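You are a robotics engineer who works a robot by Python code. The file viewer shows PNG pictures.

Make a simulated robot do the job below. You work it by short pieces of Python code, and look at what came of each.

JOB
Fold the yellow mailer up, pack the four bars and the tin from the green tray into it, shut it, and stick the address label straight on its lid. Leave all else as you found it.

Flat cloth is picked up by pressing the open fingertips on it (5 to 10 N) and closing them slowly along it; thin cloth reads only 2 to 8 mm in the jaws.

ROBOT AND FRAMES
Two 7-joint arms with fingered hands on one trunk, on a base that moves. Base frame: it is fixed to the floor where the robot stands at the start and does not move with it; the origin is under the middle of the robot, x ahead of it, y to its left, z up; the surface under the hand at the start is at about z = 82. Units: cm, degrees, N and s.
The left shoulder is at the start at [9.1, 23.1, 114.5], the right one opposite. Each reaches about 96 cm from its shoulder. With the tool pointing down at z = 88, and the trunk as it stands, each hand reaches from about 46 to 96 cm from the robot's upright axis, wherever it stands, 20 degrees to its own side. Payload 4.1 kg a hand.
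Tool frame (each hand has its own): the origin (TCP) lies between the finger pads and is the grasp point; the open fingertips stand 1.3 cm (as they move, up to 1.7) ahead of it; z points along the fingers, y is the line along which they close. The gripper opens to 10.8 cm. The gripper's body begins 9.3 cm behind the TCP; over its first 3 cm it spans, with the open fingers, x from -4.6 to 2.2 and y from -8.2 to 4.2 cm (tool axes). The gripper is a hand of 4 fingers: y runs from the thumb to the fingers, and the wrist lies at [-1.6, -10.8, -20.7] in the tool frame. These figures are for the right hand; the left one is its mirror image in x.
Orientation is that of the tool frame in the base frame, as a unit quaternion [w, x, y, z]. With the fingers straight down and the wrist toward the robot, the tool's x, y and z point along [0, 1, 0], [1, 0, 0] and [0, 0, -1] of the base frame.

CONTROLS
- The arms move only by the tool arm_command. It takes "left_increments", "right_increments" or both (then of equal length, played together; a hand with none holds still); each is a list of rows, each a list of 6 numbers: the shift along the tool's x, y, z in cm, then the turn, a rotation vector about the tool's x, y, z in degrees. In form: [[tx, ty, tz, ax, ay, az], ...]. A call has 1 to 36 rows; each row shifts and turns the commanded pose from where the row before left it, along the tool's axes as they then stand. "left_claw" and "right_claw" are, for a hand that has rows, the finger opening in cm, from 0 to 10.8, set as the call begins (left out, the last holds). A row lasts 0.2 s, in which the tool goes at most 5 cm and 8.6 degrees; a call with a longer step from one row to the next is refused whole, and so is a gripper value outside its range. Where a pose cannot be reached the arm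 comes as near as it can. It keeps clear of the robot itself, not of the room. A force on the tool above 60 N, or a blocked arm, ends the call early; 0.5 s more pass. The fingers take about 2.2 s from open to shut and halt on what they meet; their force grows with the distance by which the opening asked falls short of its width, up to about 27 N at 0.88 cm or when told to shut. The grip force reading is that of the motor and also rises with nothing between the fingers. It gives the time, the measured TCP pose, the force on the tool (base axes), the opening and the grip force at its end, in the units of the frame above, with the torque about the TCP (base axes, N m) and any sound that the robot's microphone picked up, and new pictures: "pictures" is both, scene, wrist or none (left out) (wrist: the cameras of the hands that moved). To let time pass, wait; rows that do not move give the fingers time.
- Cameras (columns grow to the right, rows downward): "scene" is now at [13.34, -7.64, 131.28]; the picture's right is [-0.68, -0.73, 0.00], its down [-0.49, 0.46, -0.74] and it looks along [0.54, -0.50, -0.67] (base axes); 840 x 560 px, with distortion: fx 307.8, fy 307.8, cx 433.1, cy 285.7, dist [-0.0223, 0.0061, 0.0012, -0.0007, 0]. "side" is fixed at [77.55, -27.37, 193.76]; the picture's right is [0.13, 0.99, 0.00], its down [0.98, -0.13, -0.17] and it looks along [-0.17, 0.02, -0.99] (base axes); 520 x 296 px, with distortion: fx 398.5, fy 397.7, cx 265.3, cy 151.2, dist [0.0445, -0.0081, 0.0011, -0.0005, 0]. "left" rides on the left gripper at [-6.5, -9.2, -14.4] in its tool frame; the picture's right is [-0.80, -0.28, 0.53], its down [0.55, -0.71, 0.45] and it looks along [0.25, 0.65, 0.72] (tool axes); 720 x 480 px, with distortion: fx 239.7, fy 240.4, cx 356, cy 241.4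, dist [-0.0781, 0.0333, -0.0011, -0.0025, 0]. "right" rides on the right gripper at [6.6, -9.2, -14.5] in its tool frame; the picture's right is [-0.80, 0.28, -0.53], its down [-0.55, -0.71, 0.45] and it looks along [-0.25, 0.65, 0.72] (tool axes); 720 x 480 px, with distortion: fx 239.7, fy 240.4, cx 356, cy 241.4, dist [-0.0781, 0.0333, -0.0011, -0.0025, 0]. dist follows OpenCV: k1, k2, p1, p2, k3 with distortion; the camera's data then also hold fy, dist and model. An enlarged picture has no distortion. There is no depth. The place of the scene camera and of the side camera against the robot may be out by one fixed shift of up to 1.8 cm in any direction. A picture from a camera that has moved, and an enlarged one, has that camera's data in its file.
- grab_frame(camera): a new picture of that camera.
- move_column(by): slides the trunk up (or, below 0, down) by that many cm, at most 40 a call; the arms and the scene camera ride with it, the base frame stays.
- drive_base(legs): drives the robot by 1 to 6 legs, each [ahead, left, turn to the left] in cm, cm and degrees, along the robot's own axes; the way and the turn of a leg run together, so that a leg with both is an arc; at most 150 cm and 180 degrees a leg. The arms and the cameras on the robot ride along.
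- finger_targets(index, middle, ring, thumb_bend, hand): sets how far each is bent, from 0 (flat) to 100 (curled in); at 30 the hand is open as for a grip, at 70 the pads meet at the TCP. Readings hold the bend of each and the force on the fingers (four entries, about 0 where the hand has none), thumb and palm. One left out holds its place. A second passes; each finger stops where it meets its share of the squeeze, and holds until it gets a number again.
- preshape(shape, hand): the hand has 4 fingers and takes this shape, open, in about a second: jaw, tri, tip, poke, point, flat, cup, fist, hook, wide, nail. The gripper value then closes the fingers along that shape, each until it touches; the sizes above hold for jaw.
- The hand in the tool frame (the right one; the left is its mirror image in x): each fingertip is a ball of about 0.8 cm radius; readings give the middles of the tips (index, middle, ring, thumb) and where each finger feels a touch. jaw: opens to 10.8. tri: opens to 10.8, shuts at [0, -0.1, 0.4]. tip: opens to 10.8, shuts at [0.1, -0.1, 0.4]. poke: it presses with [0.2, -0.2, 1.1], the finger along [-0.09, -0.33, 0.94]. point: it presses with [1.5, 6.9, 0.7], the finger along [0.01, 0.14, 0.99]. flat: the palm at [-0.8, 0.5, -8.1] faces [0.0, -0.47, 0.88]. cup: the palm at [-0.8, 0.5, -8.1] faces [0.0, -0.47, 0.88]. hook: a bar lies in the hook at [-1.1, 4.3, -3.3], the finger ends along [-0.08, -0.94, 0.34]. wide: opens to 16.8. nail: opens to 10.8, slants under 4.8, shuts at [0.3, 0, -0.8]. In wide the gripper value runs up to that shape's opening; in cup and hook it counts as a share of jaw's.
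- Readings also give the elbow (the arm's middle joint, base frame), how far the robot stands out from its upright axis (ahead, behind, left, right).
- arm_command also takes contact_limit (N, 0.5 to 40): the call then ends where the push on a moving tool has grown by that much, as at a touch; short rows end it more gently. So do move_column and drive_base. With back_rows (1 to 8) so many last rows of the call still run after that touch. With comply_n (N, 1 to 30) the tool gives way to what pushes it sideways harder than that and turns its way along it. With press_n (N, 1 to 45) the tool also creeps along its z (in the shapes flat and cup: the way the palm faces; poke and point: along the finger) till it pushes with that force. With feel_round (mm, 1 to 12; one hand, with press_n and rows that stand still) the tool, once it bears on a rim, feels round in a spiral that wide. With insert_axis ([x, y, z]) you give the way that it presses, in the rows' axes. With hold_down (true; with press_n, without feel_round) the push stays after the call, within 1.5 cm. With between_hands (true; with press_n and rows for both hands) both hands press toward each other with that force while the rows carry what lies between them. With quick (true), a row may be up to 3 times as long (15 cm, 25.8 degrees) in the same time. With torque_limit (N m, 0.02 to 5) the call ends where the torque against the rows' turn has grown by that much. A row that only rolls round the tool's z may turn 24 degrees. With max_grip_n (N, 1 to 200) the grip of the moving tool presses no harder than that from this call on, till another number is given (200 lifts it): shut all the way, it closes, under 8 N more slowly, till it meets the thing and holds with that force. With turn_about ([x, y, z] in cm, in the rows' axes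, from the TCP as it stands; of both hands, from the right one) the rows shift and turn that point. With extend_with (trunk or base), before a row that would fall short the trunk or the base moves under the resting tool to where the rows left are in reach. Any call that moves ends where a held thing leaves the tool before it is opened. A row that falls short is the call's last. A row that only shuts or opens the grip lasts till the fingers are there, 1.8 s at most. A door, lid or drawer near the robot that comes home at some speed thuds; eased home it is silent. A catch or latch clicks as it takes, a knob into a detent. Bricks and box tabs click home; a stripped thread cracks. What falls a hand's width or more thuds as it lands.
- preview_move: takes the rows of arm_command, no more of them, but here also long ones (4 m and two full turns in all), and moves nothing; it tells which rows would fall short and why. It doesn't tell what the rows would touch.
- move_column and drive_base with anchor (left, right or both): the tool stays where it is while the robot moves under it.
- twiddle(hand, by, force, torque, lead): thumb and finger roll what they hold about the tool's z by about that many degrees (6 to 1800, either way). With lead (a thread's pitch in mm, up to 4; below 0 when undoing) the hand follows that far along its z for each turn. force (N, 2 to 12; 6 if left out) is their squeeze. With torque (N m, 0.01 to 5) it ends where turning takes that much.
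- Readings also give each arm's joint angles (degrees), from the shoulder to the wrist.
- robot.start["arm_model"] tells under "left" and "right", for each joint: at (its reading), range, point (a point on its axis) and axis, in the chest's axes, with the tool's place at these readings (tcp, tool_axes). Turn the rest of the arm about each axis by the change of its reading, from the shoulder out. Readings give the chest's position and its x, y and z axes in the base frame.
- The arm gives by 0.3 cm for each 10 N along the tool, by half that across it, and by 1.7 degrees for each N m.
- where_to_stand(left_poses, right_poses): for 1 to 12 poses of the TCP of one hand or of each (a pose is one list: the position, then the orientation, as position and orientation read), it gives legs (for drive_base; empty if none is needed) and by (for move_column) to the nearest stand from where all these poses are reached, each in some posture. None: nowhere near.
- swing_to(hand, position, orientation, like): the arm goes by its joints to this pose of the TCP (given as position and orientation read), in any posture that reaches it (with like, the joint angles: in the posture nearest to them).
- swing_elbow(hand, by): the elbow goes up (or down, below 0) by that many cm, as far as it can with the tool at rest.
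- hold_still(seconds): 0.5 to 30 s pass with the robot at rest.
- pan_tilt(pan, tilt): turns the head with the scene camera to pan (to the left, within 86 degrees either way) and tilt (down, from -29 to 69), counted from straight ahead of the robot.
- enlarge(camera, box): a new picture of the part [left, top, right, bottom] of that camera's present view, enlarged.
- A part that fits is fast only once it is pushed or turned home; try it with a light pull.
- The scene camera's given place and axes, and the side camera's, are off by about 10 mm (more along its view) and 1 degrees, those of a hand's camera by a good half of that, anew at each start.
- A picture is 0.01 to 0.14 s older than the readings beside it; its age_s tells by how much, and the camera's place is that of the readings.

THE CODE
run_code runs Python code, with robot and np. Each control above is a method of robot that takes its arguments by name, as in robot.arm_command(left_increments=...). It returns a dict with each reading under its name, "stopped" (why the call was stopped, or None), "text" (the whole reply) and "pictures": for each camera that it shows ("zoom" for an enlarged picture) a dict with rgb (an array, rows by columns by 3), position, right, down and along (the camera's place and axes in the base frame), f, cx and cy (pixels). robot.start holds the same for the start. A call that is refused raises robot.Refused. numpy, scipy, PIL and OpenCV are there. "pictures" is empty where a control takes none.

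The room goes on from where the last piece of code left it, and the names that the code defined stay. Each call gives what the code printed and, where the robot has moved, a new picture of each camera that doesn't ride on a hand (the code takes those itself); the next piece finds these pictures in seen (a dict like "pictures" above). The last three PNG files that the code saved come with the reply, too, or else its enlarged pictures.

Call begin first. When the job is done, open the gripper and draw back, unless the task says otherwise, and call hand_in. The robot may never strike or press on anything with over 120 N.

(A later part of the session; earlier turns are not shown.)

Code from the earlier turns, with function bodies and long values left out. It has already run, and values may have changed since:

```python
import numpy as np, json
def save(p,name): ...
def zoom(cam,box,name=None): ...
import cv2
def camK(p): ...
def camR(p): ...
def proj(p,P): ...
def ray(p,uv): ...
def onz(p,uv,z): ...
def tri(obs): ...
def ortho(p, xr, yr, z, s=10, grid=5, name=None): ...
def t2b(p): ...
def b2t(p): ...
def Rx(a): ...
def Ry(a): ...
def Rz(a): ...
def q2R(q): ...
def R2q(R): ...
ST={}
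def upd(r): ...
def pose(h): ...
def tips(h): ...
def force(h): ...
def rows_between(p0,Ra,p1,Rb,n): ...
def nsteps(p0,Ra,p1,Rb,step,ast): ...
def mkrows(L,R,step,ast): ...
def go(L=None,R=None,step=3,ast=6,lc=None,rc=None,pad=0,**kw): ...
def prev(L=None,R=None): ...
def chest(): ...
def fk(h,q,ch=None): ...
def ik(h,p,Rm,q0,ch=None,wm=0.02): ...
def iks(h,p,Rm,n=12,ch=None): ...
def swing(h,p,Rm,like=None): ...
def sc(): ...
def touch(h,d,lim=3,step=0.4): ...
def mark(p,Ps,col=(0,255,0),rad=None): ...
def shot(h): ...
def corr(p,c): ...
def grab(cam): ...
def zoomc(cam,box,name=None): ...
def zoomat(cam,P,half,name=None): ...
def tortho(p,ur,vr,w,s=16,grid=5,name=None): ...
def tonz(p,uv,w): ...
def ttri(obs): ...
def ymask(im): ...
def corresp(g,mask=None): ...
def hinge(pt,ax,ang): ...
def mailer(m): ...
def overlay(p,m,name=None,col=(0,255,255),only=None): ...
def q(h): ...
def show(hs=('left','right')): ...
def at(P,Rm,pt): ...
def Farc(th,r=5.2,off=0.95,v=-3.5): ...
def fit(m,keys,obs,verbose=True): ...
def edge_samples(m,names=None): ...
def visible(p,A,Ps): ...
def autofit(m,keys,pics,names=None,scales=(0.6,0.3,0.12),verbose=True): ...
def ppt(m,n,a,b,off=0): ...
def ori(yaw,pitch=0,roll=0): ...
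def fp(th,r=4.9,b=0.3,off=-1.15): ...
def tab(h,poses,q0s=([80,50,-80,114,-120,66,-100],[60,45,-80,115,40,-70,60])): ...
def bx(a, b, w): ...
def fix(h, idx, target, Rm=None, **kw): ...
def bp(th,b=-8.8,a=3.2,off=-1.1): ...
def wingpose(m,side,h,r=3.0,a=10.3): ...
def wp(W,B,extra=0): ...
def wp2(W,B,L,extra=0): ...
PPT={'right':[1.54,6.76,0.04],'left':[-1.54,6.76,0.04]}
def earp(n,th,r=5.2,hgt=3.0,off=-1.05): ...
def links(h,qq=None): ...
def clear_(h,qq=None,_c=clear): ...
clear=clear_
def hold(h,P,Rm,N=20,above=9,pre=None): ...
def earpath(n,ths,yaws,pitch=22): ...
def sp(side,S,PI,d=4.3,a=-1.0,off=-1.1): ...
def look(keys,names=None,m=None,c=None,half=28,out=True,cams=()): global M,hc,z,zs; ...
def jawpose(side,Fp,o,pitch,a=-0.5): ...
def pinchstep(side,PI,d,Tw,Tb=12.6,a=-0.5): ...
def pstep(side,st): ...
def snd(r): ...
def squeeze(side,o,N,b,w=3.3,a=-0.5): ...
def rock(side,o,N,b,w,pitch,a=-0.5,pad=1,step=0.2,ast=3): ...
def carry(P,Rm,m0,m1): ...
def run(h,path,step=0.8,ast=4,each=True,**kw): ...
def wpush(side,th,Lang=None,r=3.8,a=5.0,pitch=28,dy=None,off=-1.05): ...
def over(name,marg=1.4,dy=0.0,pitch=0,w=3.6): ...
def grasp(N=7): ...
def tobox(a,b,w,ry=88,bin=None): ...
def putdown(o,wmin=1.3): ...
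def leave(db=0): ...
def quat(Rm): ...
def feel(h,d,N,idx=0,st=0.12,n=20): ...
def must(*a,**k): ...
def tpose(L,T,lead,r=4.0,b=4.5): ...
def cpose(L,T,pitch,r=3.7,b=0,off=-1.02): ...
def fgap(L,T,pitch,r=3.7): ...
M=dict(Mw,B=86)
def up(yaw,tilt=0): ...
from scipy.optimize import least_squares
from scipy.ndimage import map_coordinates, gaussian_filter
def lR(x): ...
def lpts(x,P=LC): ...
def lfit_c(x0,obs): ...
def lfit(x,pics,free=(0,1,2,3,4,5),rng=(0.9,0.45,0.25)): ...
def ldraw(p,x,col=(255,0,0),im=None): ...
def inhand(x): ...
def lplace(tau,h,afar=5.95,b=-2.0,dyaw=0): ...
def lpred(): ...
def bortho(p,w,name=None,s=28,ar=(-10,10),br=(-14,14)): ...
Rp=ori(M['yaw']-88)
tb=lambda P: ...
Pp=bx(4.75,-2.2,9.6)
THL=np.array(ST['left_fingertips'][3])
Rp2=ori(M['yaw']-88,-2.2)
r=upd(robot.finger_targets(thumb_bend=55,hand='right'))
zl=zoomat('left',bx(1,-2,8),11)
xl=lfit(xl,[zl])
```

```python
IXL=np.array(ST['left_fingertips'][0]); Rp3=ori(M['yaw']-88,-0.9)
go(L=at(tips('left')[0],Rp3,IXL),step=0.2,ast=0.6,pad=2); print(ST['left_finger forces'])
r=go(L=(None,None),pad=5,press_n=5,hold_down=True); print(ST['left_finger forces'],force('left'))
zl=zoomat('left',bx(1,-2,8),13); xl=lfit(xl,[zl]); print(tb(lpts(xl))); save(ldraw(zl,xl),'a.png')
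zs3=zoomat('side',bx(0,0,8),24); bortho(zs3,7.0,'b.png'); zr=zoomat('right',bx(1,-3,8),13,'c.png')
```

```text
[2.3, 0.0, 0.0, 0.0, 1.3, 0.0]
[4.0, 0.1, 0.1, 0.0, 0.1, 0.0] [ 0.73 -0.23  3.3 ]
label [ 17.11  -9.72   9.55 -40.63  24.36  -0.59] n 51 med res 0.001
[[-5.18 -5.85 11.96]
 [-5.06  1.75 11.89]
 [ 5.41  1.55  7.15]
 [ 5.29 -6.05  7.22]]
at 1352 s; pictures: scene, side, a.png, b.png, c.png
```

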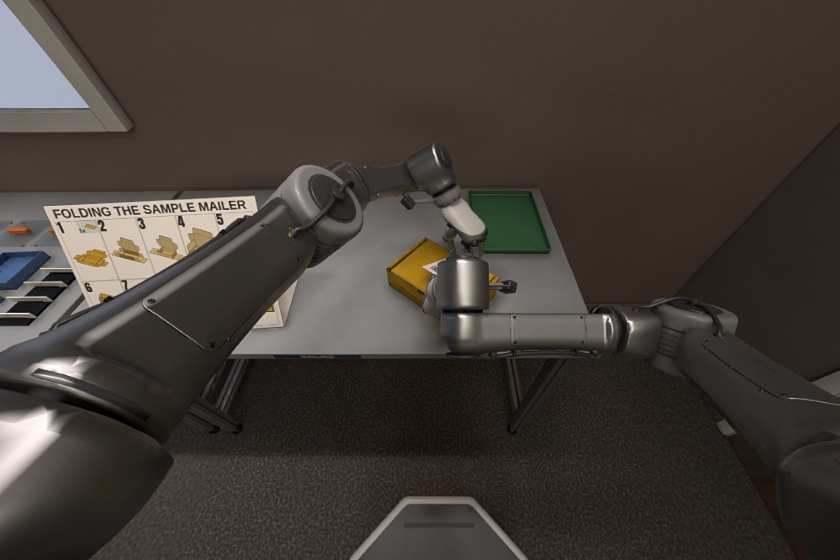

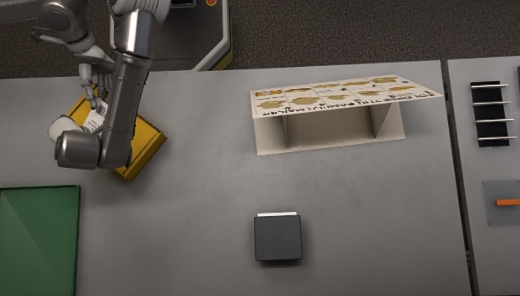

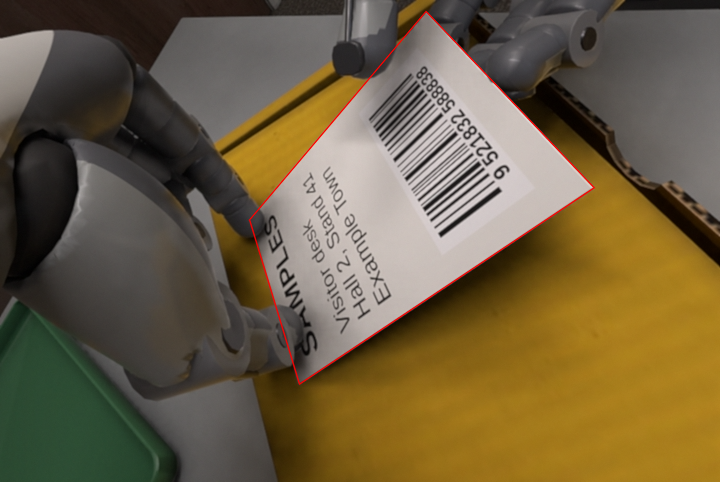

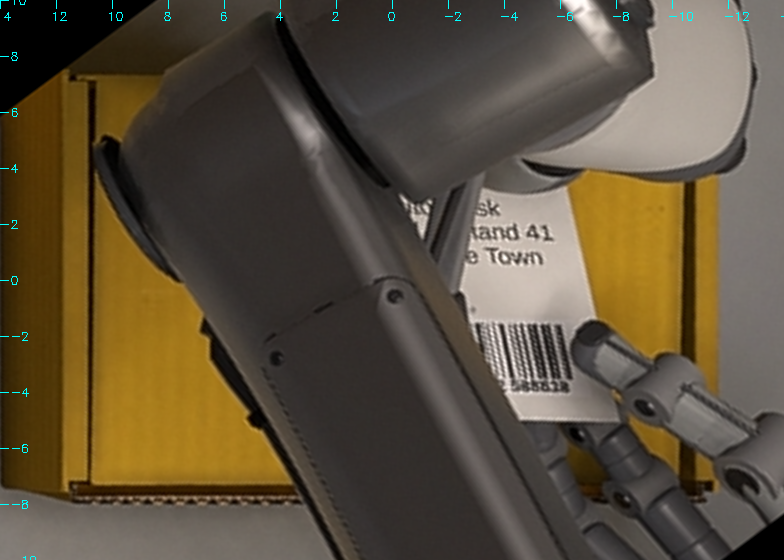

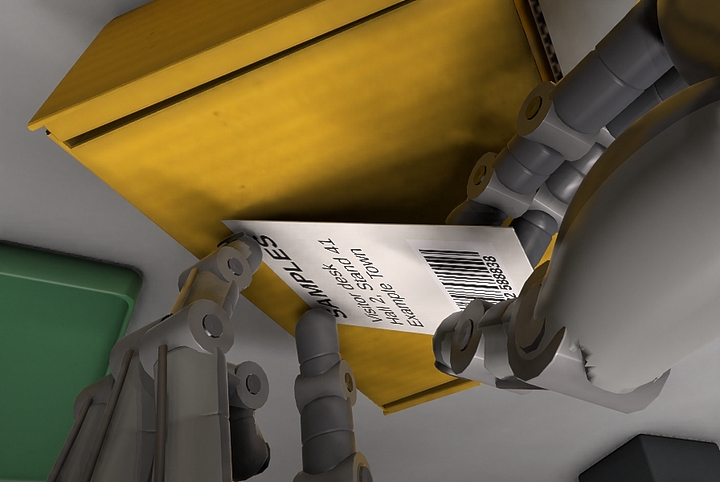

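```python
def edge_yaw(p,a0,b0,b1,w=7.05):
    g=p['rgb'].astype(float); yel=gaussian_filter(g[...,0]-g[...,2],0.8); out=[]
    for b in np.linspace(b0,b1,25):
        aa=np.arange(a0-0.8,a0+0.8,0.01); uv=proj(p,t2b(np.array([bx(a,b,w) for a in aa])))
        if uv.min()<1 or uv[:,0].max()>g.shape[1]-2 or uv[:,1].max()>g.shape[0]-2: continue
        v=map_coordinates(yel,[uv[:,1],uv[:,0]],order=1); gr=v[:-8]-v[8:]; j=gr.argmax()
        if gr[j]>25 and v[-1]<25 and v[0]>60: out.append((b,aa[j+4]))
    out=np.array(out); s=least_squares(lambda c:c[0]*out[:,0]+c[1]-out[:,1],[0,a0],loss='cauchy',f_scale=0.03).x
    return len(out),out[:,0].min(),out[:,0].max(),round(M['yaw']-np.degrees(np.arctan(s[0])),2),round(s[1],2)
zl=zoomat('left',bx(3,0,8),16); print(edge_yaw(zl,7.0,-10,10)); xl=lfit(xl,[zl]); save(ldraw(zl,xl),'a.png')
```

```text
Traceback (most recent call last):
  File "code169", line 10, in <module>
    zl=zoomat('left',bx(3,0,8),16); print(edge_yaw(zl,7.0,-10,10)); xl=lfit(xl,[zl]); save(ldraw(zl,xl),'a.png')
                                          ~~~~~~~~^^^^^^^^^^^^^^^
  File "code169", line 8, in edge_yaw
    out=np.array(out); s=least_squares(lambda c:c[0]*out[:,0]+c[1]-out[:,1],[0,a0],loss='cauchy',f_scale=0.03).x
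                         ~~~~~~~~~~~~~^^^^^^^^^^^^^^^^^^^^^^^^^^^^^^^^^^^^^^^^^^^^^^^^^^^^^^^^^^^^^^^^^^^^^^^^
  File "code169", line 8, in <lambda>
    out=np.array(out); s=least_squares(lambda c:c[0]*out[:,0]+c[1]-out[:,1],[0,a0],loss='cauchy',f_scale=0.03).x
                                                     ~~~^^^^^
IndexError: too many indices for array: array is 1-dimensional, but 2 were indexed
at 1352 s; pictures: 1767_zoom.png
```

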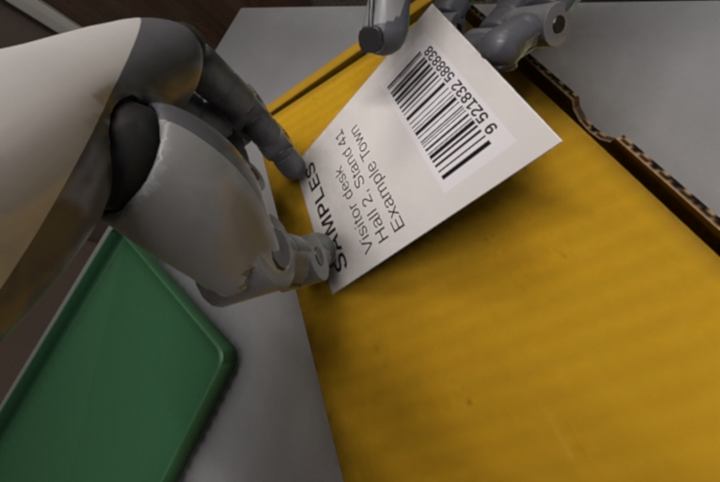

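```python
def edge_yaw(p,a0,b0,b1,w=7.05):
    g=p['rgb'].astype(float); yel=gaussian_filter((g[...,0]-g[...,2])/(g[...,0]+g[...,2]+8),0.8); out=[]
    for b in np.linspace(b0,b1,25):
        aa=np.arange(a0-0.8,a0+0.8,0.01); uv=proj(p,t2b(np.array([bx(a,b,w) for a in aa])))
        if uv.min()<1 or uv[:,0].max()>g.shape[1]-2 or uv[:,1].max()>g.shape[0]-2: continue
        v=map_coordinates(yel,[uv[:,1],uv[:,0]],order=1); gr=v[:-14]-v[14:]; j=gr.argmax()
        if gr[j]>0.15 and v[-1]<0.2 and v[0]>0.5: out.append((b,aa[j+7]))
    out=np.array(out); s=least_squares(lambda c:c[0]*out[:,0]+c[1]-out[:,1],[0,a0],loss='cauchy',f_scale=0.03).x
    return len(out),out[:,0].min(),out[:,0].max(),round(M['yaw']-np.degrees(np.arctan(s[0])),2),round(s[1],2)
print(edge_yaw(zl,7.0,-10,10)); xl=lfit(xl,[zl]); print(tb(tonz(zl,(267,165),7.05)),tb(tonz(zl,(343,480),7.05)))
```

```text
(13, np.float64(-5.0), np.float64(7.5), np.float64(-39.98), np.float64(7.3))
label [ 17.12  -9.71   9.59 -40.65  24.55  -0.57] n 52 med res 0.002
[[ 7.18 -7.37  7.05]] [[7.38 7.71 7.05]]
at 1352 s; pictures: none, as the robot has not moved
```

```python
Rb=Rz(M['yaw']); p,Rm=pose('right'); d=Rb@np.array([-np.cos(np.radians(22)),0,np.sin(np.radians(22))])
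print(prev(R=[(p+5*d,Rm)]).split('\n')[0])
r=go(R=(p+5*d,Rm),step=1.7,pad=6); show(); print(snd(r))
zl=zoomat('left',bx(1,-2,7.5),13,'a.png'); zr=zoomat('right',bx(0,-2,7),11,'b.png')
```

```text
every row is in reach
L p [ 20.58 -12.72   8.43] z [ 0.01  0.01 -1.  ] y [-0.61 -0.79 -0.01] F [ 0.34 -1.37  4.2 ] open 3.34 ff [5.2, 0.0, 0.0, 0.0, 0.1, 0.0] q [83, 8, -124, 19, -8, 80, 63]
R p [ 8.74 -5.55 13.06] z [ 0.94 -0.01 -0.34] y [-0.32  0.3  -0.9 ] F [0.78 0.28 0.3 ] open 2.04 ff [0.0, 0.0, 0.1, 0.0, 0.0, 0.0] q [50, 25, -74, 123, 20, -94, -72]
  >> left_mean force: [-0.29, -0.08, 2.96]
  >> left_still pressing with: 5
  >> left_touch: [[-0.29, 2.65, 1.35], -, -, -]
  >> right_mean force: [-0.23, -0.11, 0.11]
[]
at 1354 s; pictures: scene, side, a.png, b.png
```

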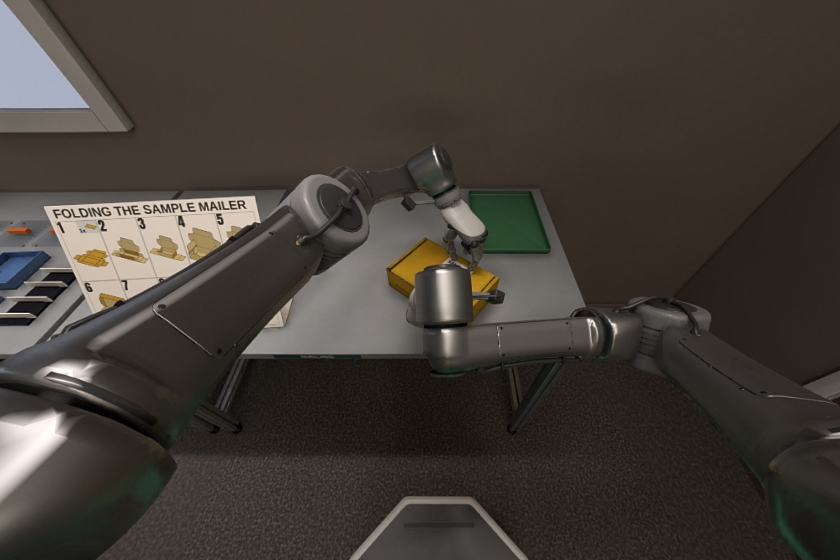

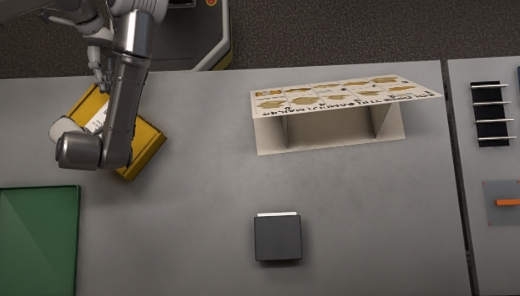

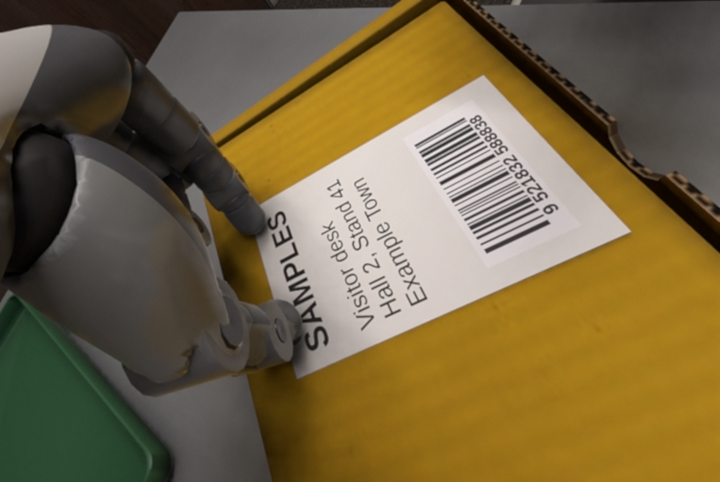

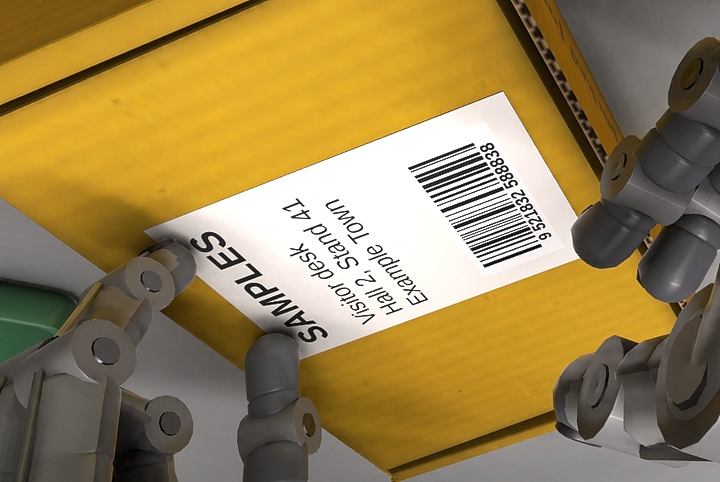

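```python
p,Rm=pose('right')
must('right',[(p+[0,-3,7],Rm),(np.array([12,-30,24.]),up(25,10))],step=2.5)
p,Rm=pose('left'); go(L=(p+[0,0,1.5],Rp3),step=0.3)
must('left',[(bx(0,0,14),ori(-100)),(bx(0,16,17),ori(-80))],step=2)
zs3=zoomat('side',bx(0,0,8),22); zc=zoomat('scene',bx(0,0,6),17)
x=lfit(np.r_[bx(0,-2,7.0),M['yaw'],-2,0],[zs3,zc]); print(tb(lpts(x)), edge_yaw(zs3,7.35,-10,10), edge_yaw(zc,7.35,-10,10))
bortho(zs3,7.0,'a.png'); save(zc,'b.png')
```

```text
[ 8.94 -8.69 19.92] F [0.35 0.54 0.6 ] [0.1, 0.0, 0.0, 0.0, 0.1, 0.0] clear (20.5, 42.5)
  [ 11.78 -30.11  24.01] F [ 0.43 -0.26 -1.1 ] [0.1, 0.0, 0.0, 0.0, 0.1, 0.0] clear (29.7, 65.2)
  [18.   -7.75 14.03] F [-0.26  0.58  0.1 ] [0.0, 0.1, 0.0, 0.1, 0.0, 0.1] clear (25.6, 16.6)
  [28.48  4.39 17.02] F [-0.24  0.38  0.3 ] [0.0, 0.1, 0.0, 0.0, 0.0, 0.0] clear (28.6, 7.8)
label [ 16.89  -9.12   6.85 -40.73  -1.11  -0.03] n 152 med res 0.018
[[-6.27 -5.5   6.74]
 [-6.11  2.1   6.73]
 [ 5.39  1.85  6.96]
 [ 5.23 -5.75  6.96]] (21, np.float64(-10.0), np.float64(6.666666666666668), np.float64(-39.62), np.float64(7.41)) (25, np.float64(-10.0), np.float64(10.0), np.float64(-39.47), np.float64(7.22))
at 1364 s; pictures: scene, side, a.png, b.png
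```

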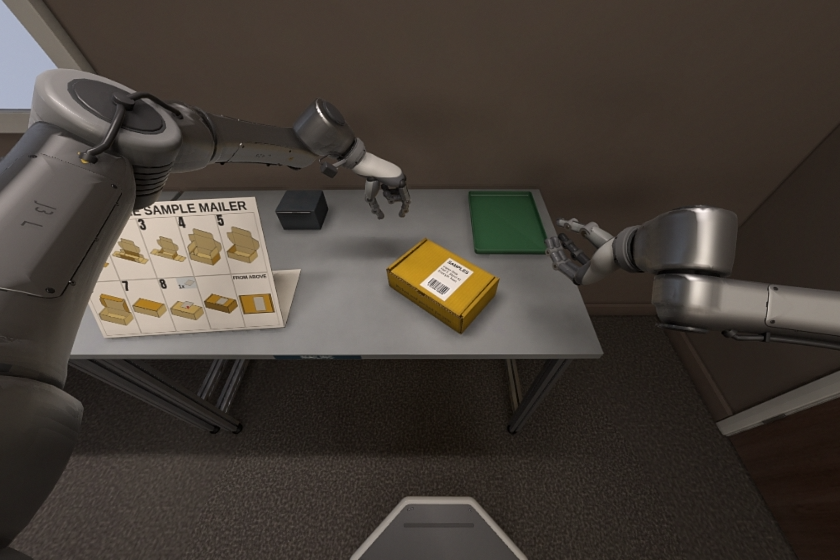

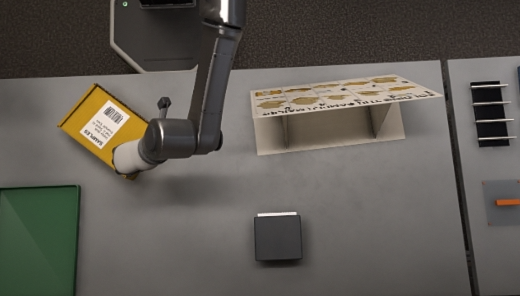

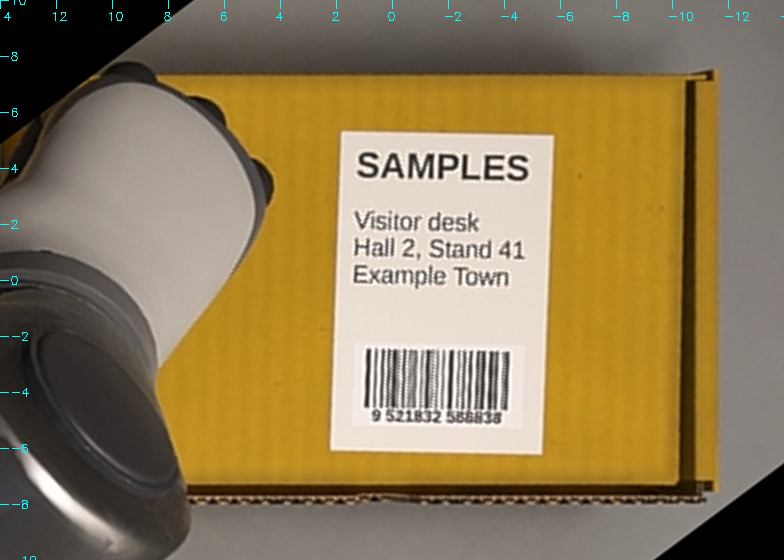

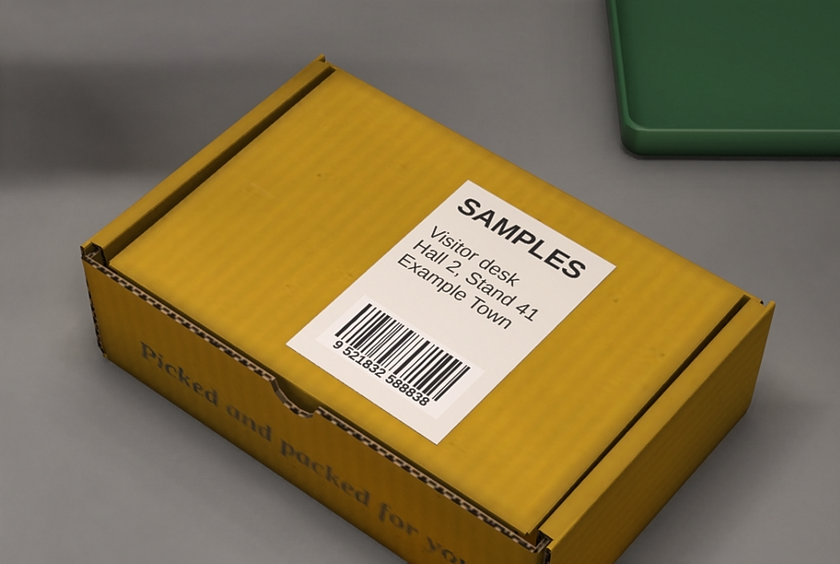

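```python
xL=x.copy(); Rq=ori(-85)
go(L=(bx(-0.4,-1.8,12),Rq),lc=0,step=2,pad=6,max_grip_n=20); print(clear('left'))
def dab(s,t,N=9):
    P=lpts(xL,np.array([[s,t,0.]]))[0]
    go(L=at(P+[0,0,1.75],Rq,[0,0,0.4]),step=1.0); go(L=at(P+[0,0,1.25],Rq,[0,0,0.4]),step=0.25)
    r=go(L=(None,None),pad=8,press_n=N); print(s,t,tb(pose('left')[0]),force('left'),snd(r))
    p,_=pose('left'); go(L=(p+[0,0,1.0],Rq),step=0.5)
    assert not r['stopped']
for s,t in [(0,0),(2.4,0),(4.7,0),(4.7,2.8),(2.4,2.8),(0,2.8),(-2.4,2.8),(-4.7,2.8),(-4.7,0),(-2.4,0),(-4.7,-2.8),(-2.4,-2.8),(0,-2.8),(2.4,-2.8),(4.7,-2.8)]: dab(s,t)
zl=zoomat('left',bx(0,-2,7),12,'a.png'); zc=zoomat('scene',bx(0,0,6),17,'b.png')
```

```text
(23.5, 17.5)
0 0 [-0.48 -1.96  8.06] [-0.11 -0.92 10.5 ] []
2.4 0 [ 1.98 -1.89  8.12] [-1.08  2.81  8.7 ] []
4.7 0 [ 4.33 -2.02  8.29] [-1.38  0.77  7.1 ] []
4.7 2.8 [4.34 0.85 8.2 ] [-3.33  1.17  8.4 ] []
2.4 2.8 [1.87 0.84 8.2 ] [-1.34  1.37  9.7 ] []
0 2.8 [-0.37  0.92  8.16] [0.13 0.72 9.  ] []
-2.4 2.8 [-2.66  1.13  8.06] [-1.04  1.4  10.8 ] []
-4.7 2.8 [-5.    0.95  7.99] [-1.6   1.95  9.  ] []
-4.7 0 [-5.01 -1.77  7.97] [-0.97  2.72  8.8 ] []
-2.4 0 [-2.65 -1.8   8.02] [-0.74  1.33 10.4 ] []
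-4.7 -2.8 [-4.96 -4.57  8.04] [1.06 1.51 8.1 ] []
-2.4 -2.8 [-2.83 -4.73  8.09] [-1.24  1.38  8.9 ] []
0 -2.8 [-0.52 -4.82  8.03] [-0.23  1.28  8.8 ] []
2.4 -2.8 [ 1.84 -4.62  8.23] [0.06 2.42 8.8 ] []
4.7 -2.8 [ 4.2  -4.69  8.3 ] [-1.44  1.36  8.1 ] []
at 1448 s; pictures: scene, side, a.png, b.png
```

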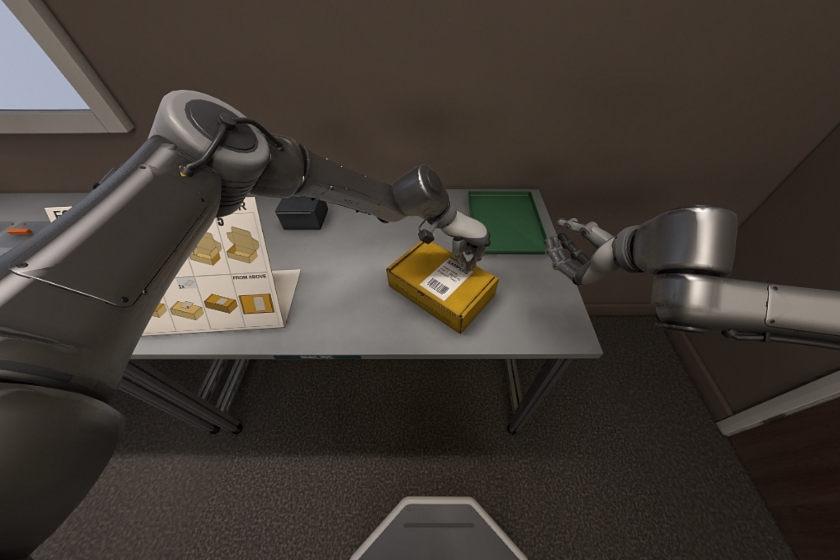

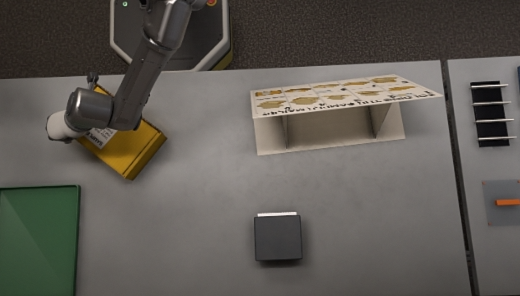

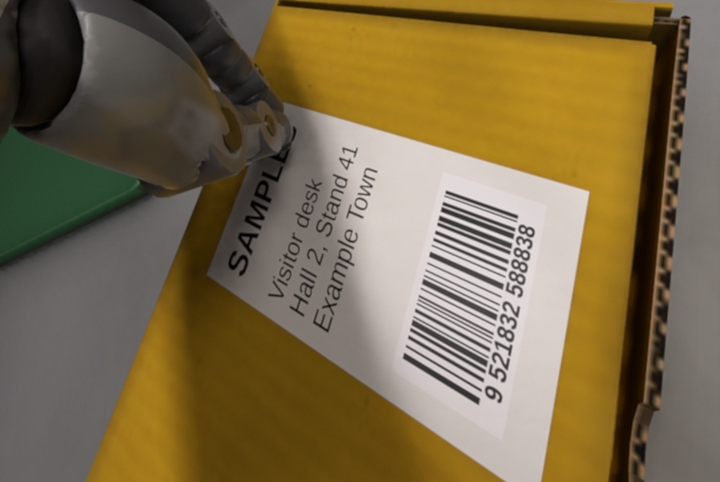

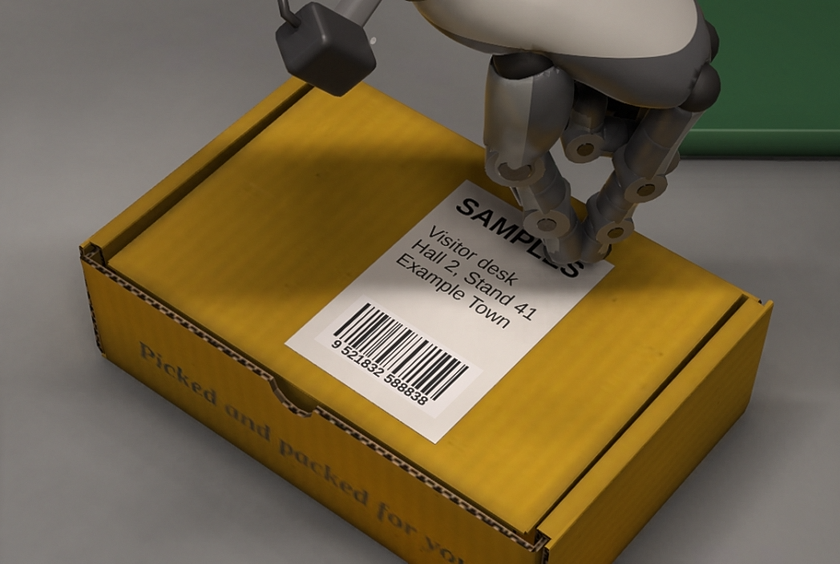

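```python
p,Rm=pose('left'); go(L=(bx(0,3,15),ori(-75,8)),step=1.5)
upd(robot.preshape(shape='point',hand='left')); go(L=(None,None),pad=5)
PPT['left']=ST['left_fingertips'][0]; Rt=ori(-72,14)
zc=zoomat('scene',bx(0,0,6),17); x1=lfit(xL,[zc],free=(0,1,3)); print(edge_yaw(zc,7.3,-10,10))
P=lpts(xL,np.array([[0,0,0.]]))[0]
must('left',[at(P+[0,0,3],Rt,PPT['left']),at(P+[0,0,1.3],Rt,PPT['left'])],step=1)
p,Rm=feel('left',[0,0,-1],0.8,st=0.1,n=10)
go(L=(p+Rz(M['yaw'])@np.array([0.5,0,0]),Rm),step=0.1,pad=3); print(ST['left_finger forces'],ST.get('left_mean force'))
p,Rm=pose('left'); go(L=[(p+[0,0,2],None),(p+[-4,8,9],None)],step=1.2)
zc=zoomat('scene',bx(0,0,6),17); x2=lfit(xL,[zc],free=(0,1,3)); print(edge_yaw(zc,7.3,-10,10)); print(tb(x1[:3]),tb(x2[:3])); save(zc,'a.png')
```

```text
label [ 16.92  -9.12   6.85 -40.49  -1.11  -0.03] n 68 med res 0.009
(25, np.float64(-10.0), np.float64(10.0), np.float64(-39.43), np.float64(7.25))
  [16.4  -2.3   8.07] F [-0.23  0.28 -0.1 ] [0.0, 0.0, 0.0, 0.1, 0.0, 0.0] clear (15.2, 9.7)
  [16.32 -2.5   6.44] F [-0.41  0.06 -0.9 ] [0.0, 0.1, 0.1, 0.0, 0.0, 0.0] clear (13.6, 9.5)
feel 6 [17.1  -9.22  7.63] [1.7, 0.0, 0.0, 0.1, 0.0, 0.1] [-0.07 -0.31  1.5 ]
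[3.6, 0.1, 0.0, 0.1, 0.1, 0.0] [-0.76, 1.24, 4.15]
label [ 17.04  -9.21   6.85 -40.13  -1.11  -0.03] n 76 med res 0.011
(25, np.float64(-10.0), np.float64(10.0), np.float64(-39.13), np.float64(7.39))
[-0.42 -1.81  6.85] [-0.27 -1.8   6.85]
at 1466 s; pictures: scene, side, a.png
```

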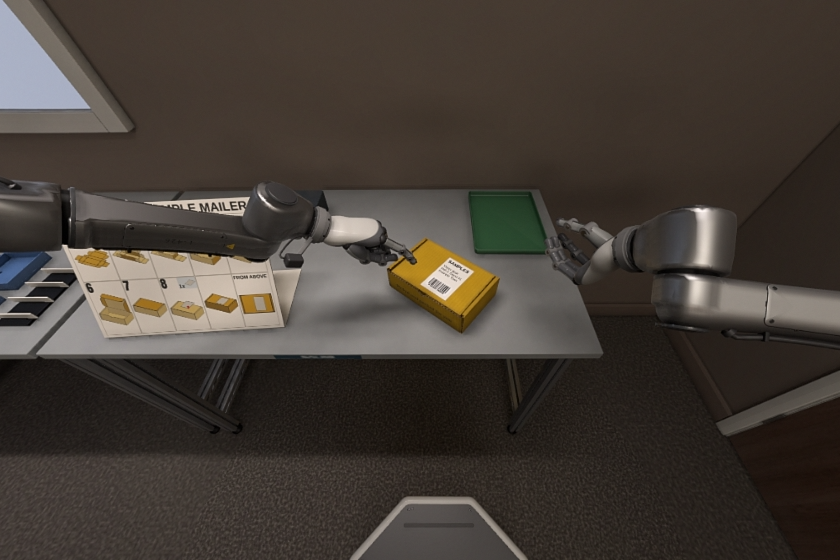

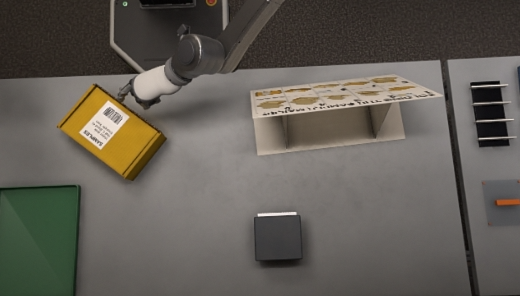

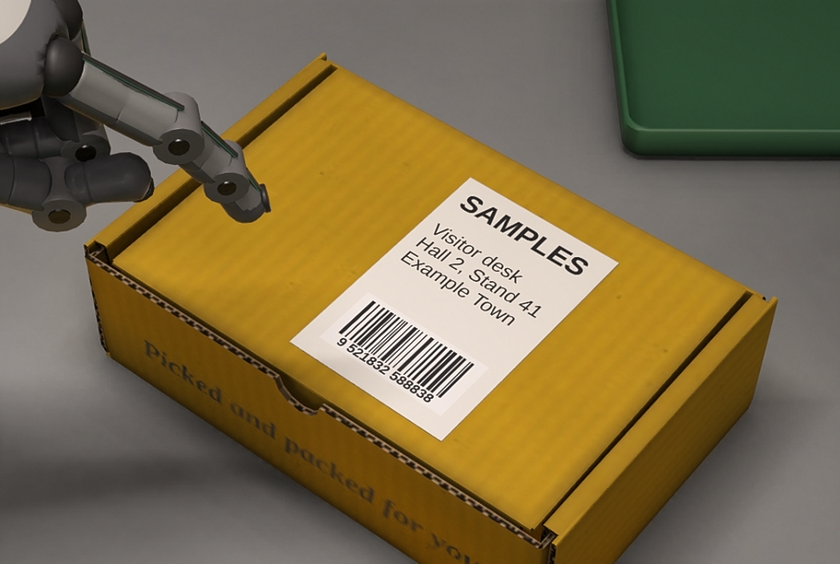

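```python
p,Rm=pose('left'); must('left',[(p+[-5,3,7],ori(-55,25))],step=2.5)
r=upd(robot.drive_base(legs=[[-22,0,0]])); print(r['stopped'])
upd(robot.preshape(shape='jaw',hand='left')); upd(robot.preshape(shape='jaw',hand='right'))
go(L=(None,None),R=(None,None),lc=10.8,rc=10.8,pad=6)
r=upd(robot.hold_still(seconds=30)); show(); print(snd(r))
s0=robot.start['pictures']['side']['rgb']; s1=grab('side')['rgb']
save(np.vstack([cv2.resize(s0,None,fx=1.6,fy=1.6),cv2.resize(s1,None,fx=1.6,fy=1.6)]),'a.png')
zs3=zoomat('side',bx(0,0,8),22); zc=zoomat('scene',bx(0,0,5),17); save(zc,'b.png'); bortho(zs3,7.0,'c.png')
x=lfit(x2,[zs3,zc]); print(tb(lpts(x)),edge_yaw(zs3,7.4,-10,10))
```

```text
[ 7.76  8.13 21.73] F [-0.49 -0.15  0.4 ] [0.1, 0.1, 0.0, 0.0, 0.1, 0.0] clear (24.7, 18.5)
None
L p [-14.51   7.94  21.81] z [ 0.24 -0.35 -0.91] y [ 0.51 -0.74  0.43] F [-0.23  0.28 -0.4 ] open 10.56 ff [0.0, 0.0, 0.1, 0.1, 0.1, 0.1] q [63, 80, -90, 123, -17, -4, 95]
R p [-10.   -29.85  24.04] z [ 0.89  0.42 -0.18] y [-0.16 -0.07 -0.98] F [-0.21  0.08  0.6 ] open 10.47 ff [0.1, 0.0, 0.0, 0.0, 0.0, 0.1] q [44, 77, -61, 141, 34, -56, -118]
  >> left_mean force: [-0.03, -0.02, -0.01]
  >> right_mean force: [-0.03, -0.03, 0.03]
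[]
label [ 17.01  -9.25   6.8  -40.41  -1.22  -0.02] n 152 med res 0.015
[[-6.08 -5.56  6.68]
 [-5.96  2.04  6.68]
 [ 5.54  1.86  6.92]
 [ 5.42 -5.74  6.93]] (24, np.float64(-10.0), np.float64(9.166666666666668), np.float64(-39.29), np.float64(7.57))
at 1504 s; pictures: scene, side, a.png, b.png, c.png
```

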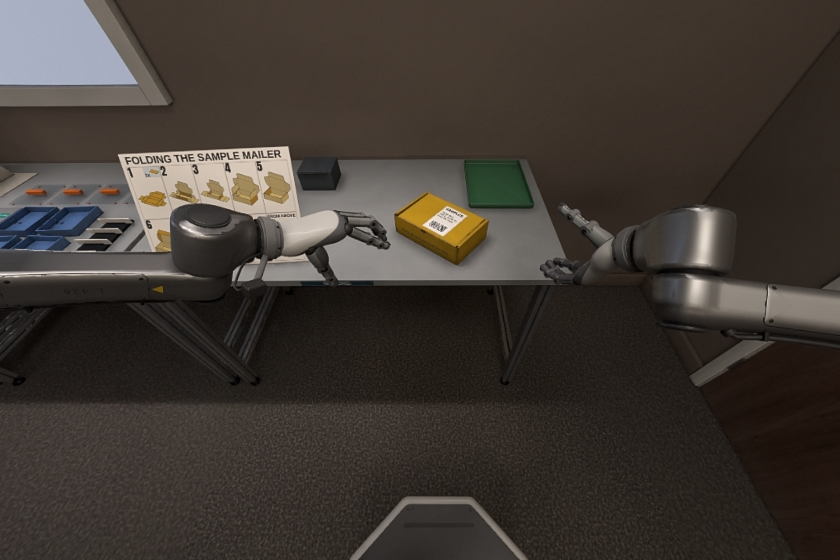

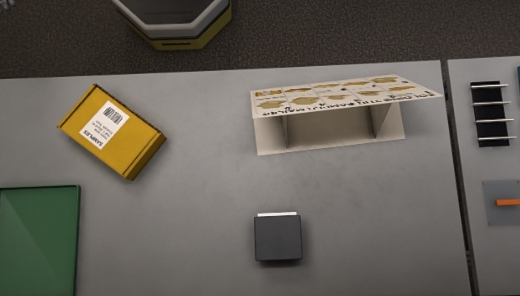

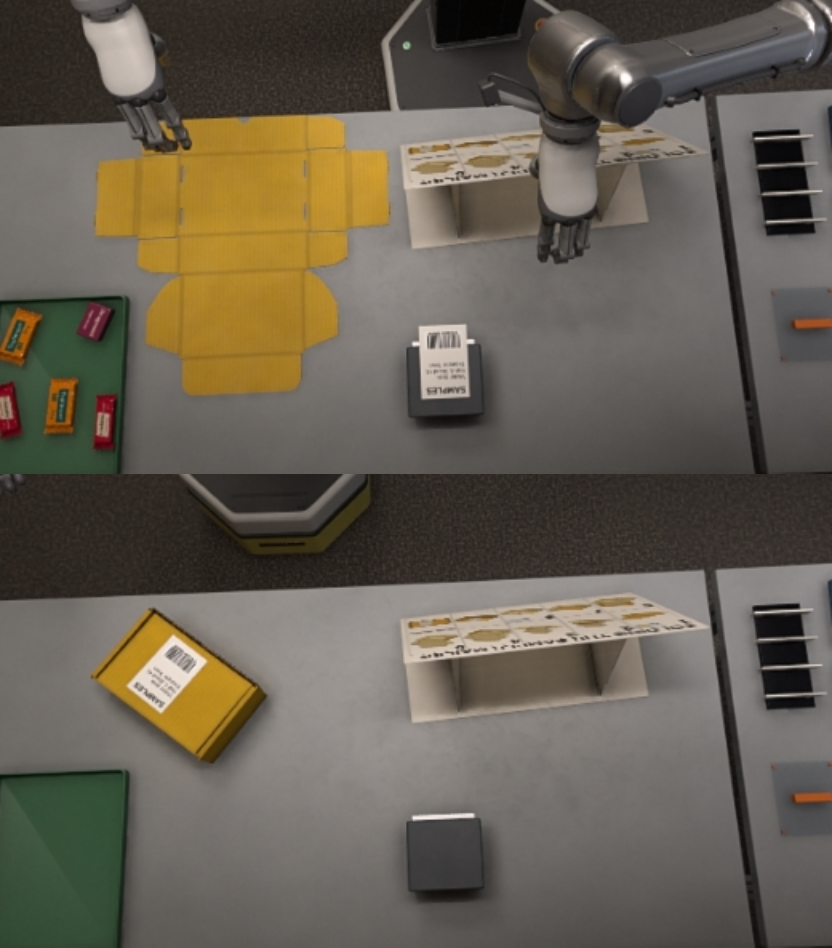

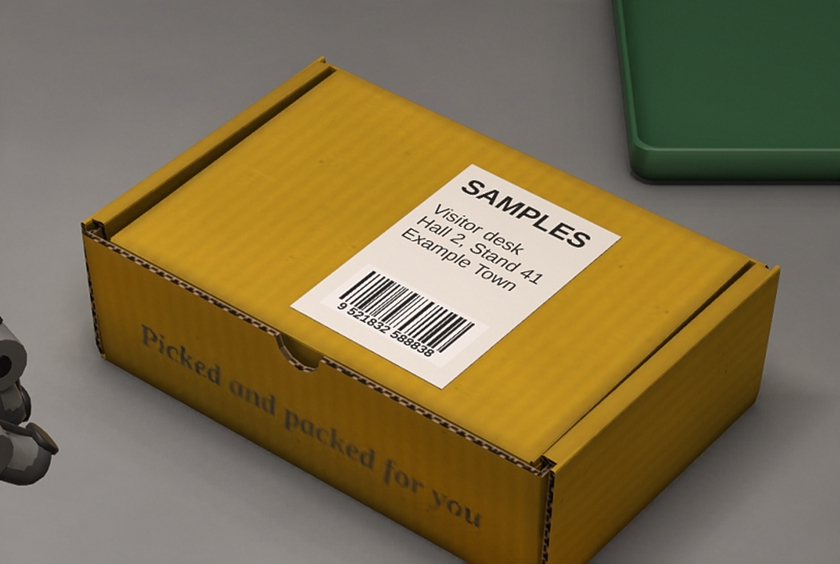

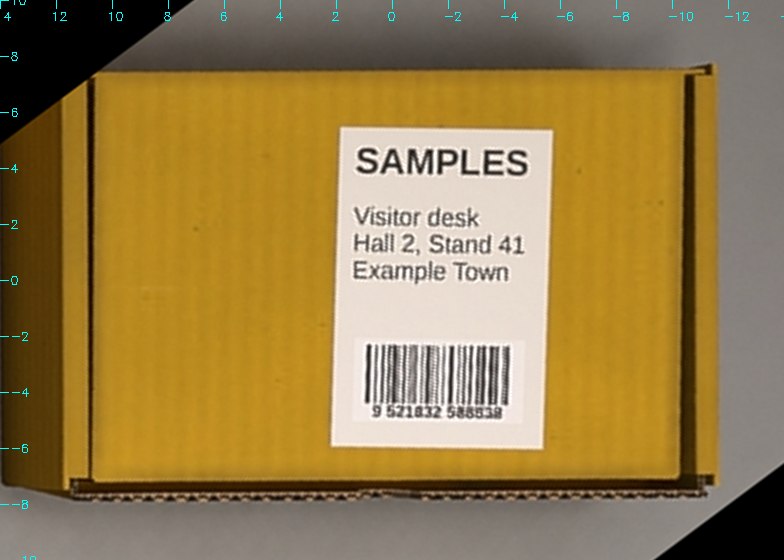

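Request:
hand_in()

```text
Handed in.
```

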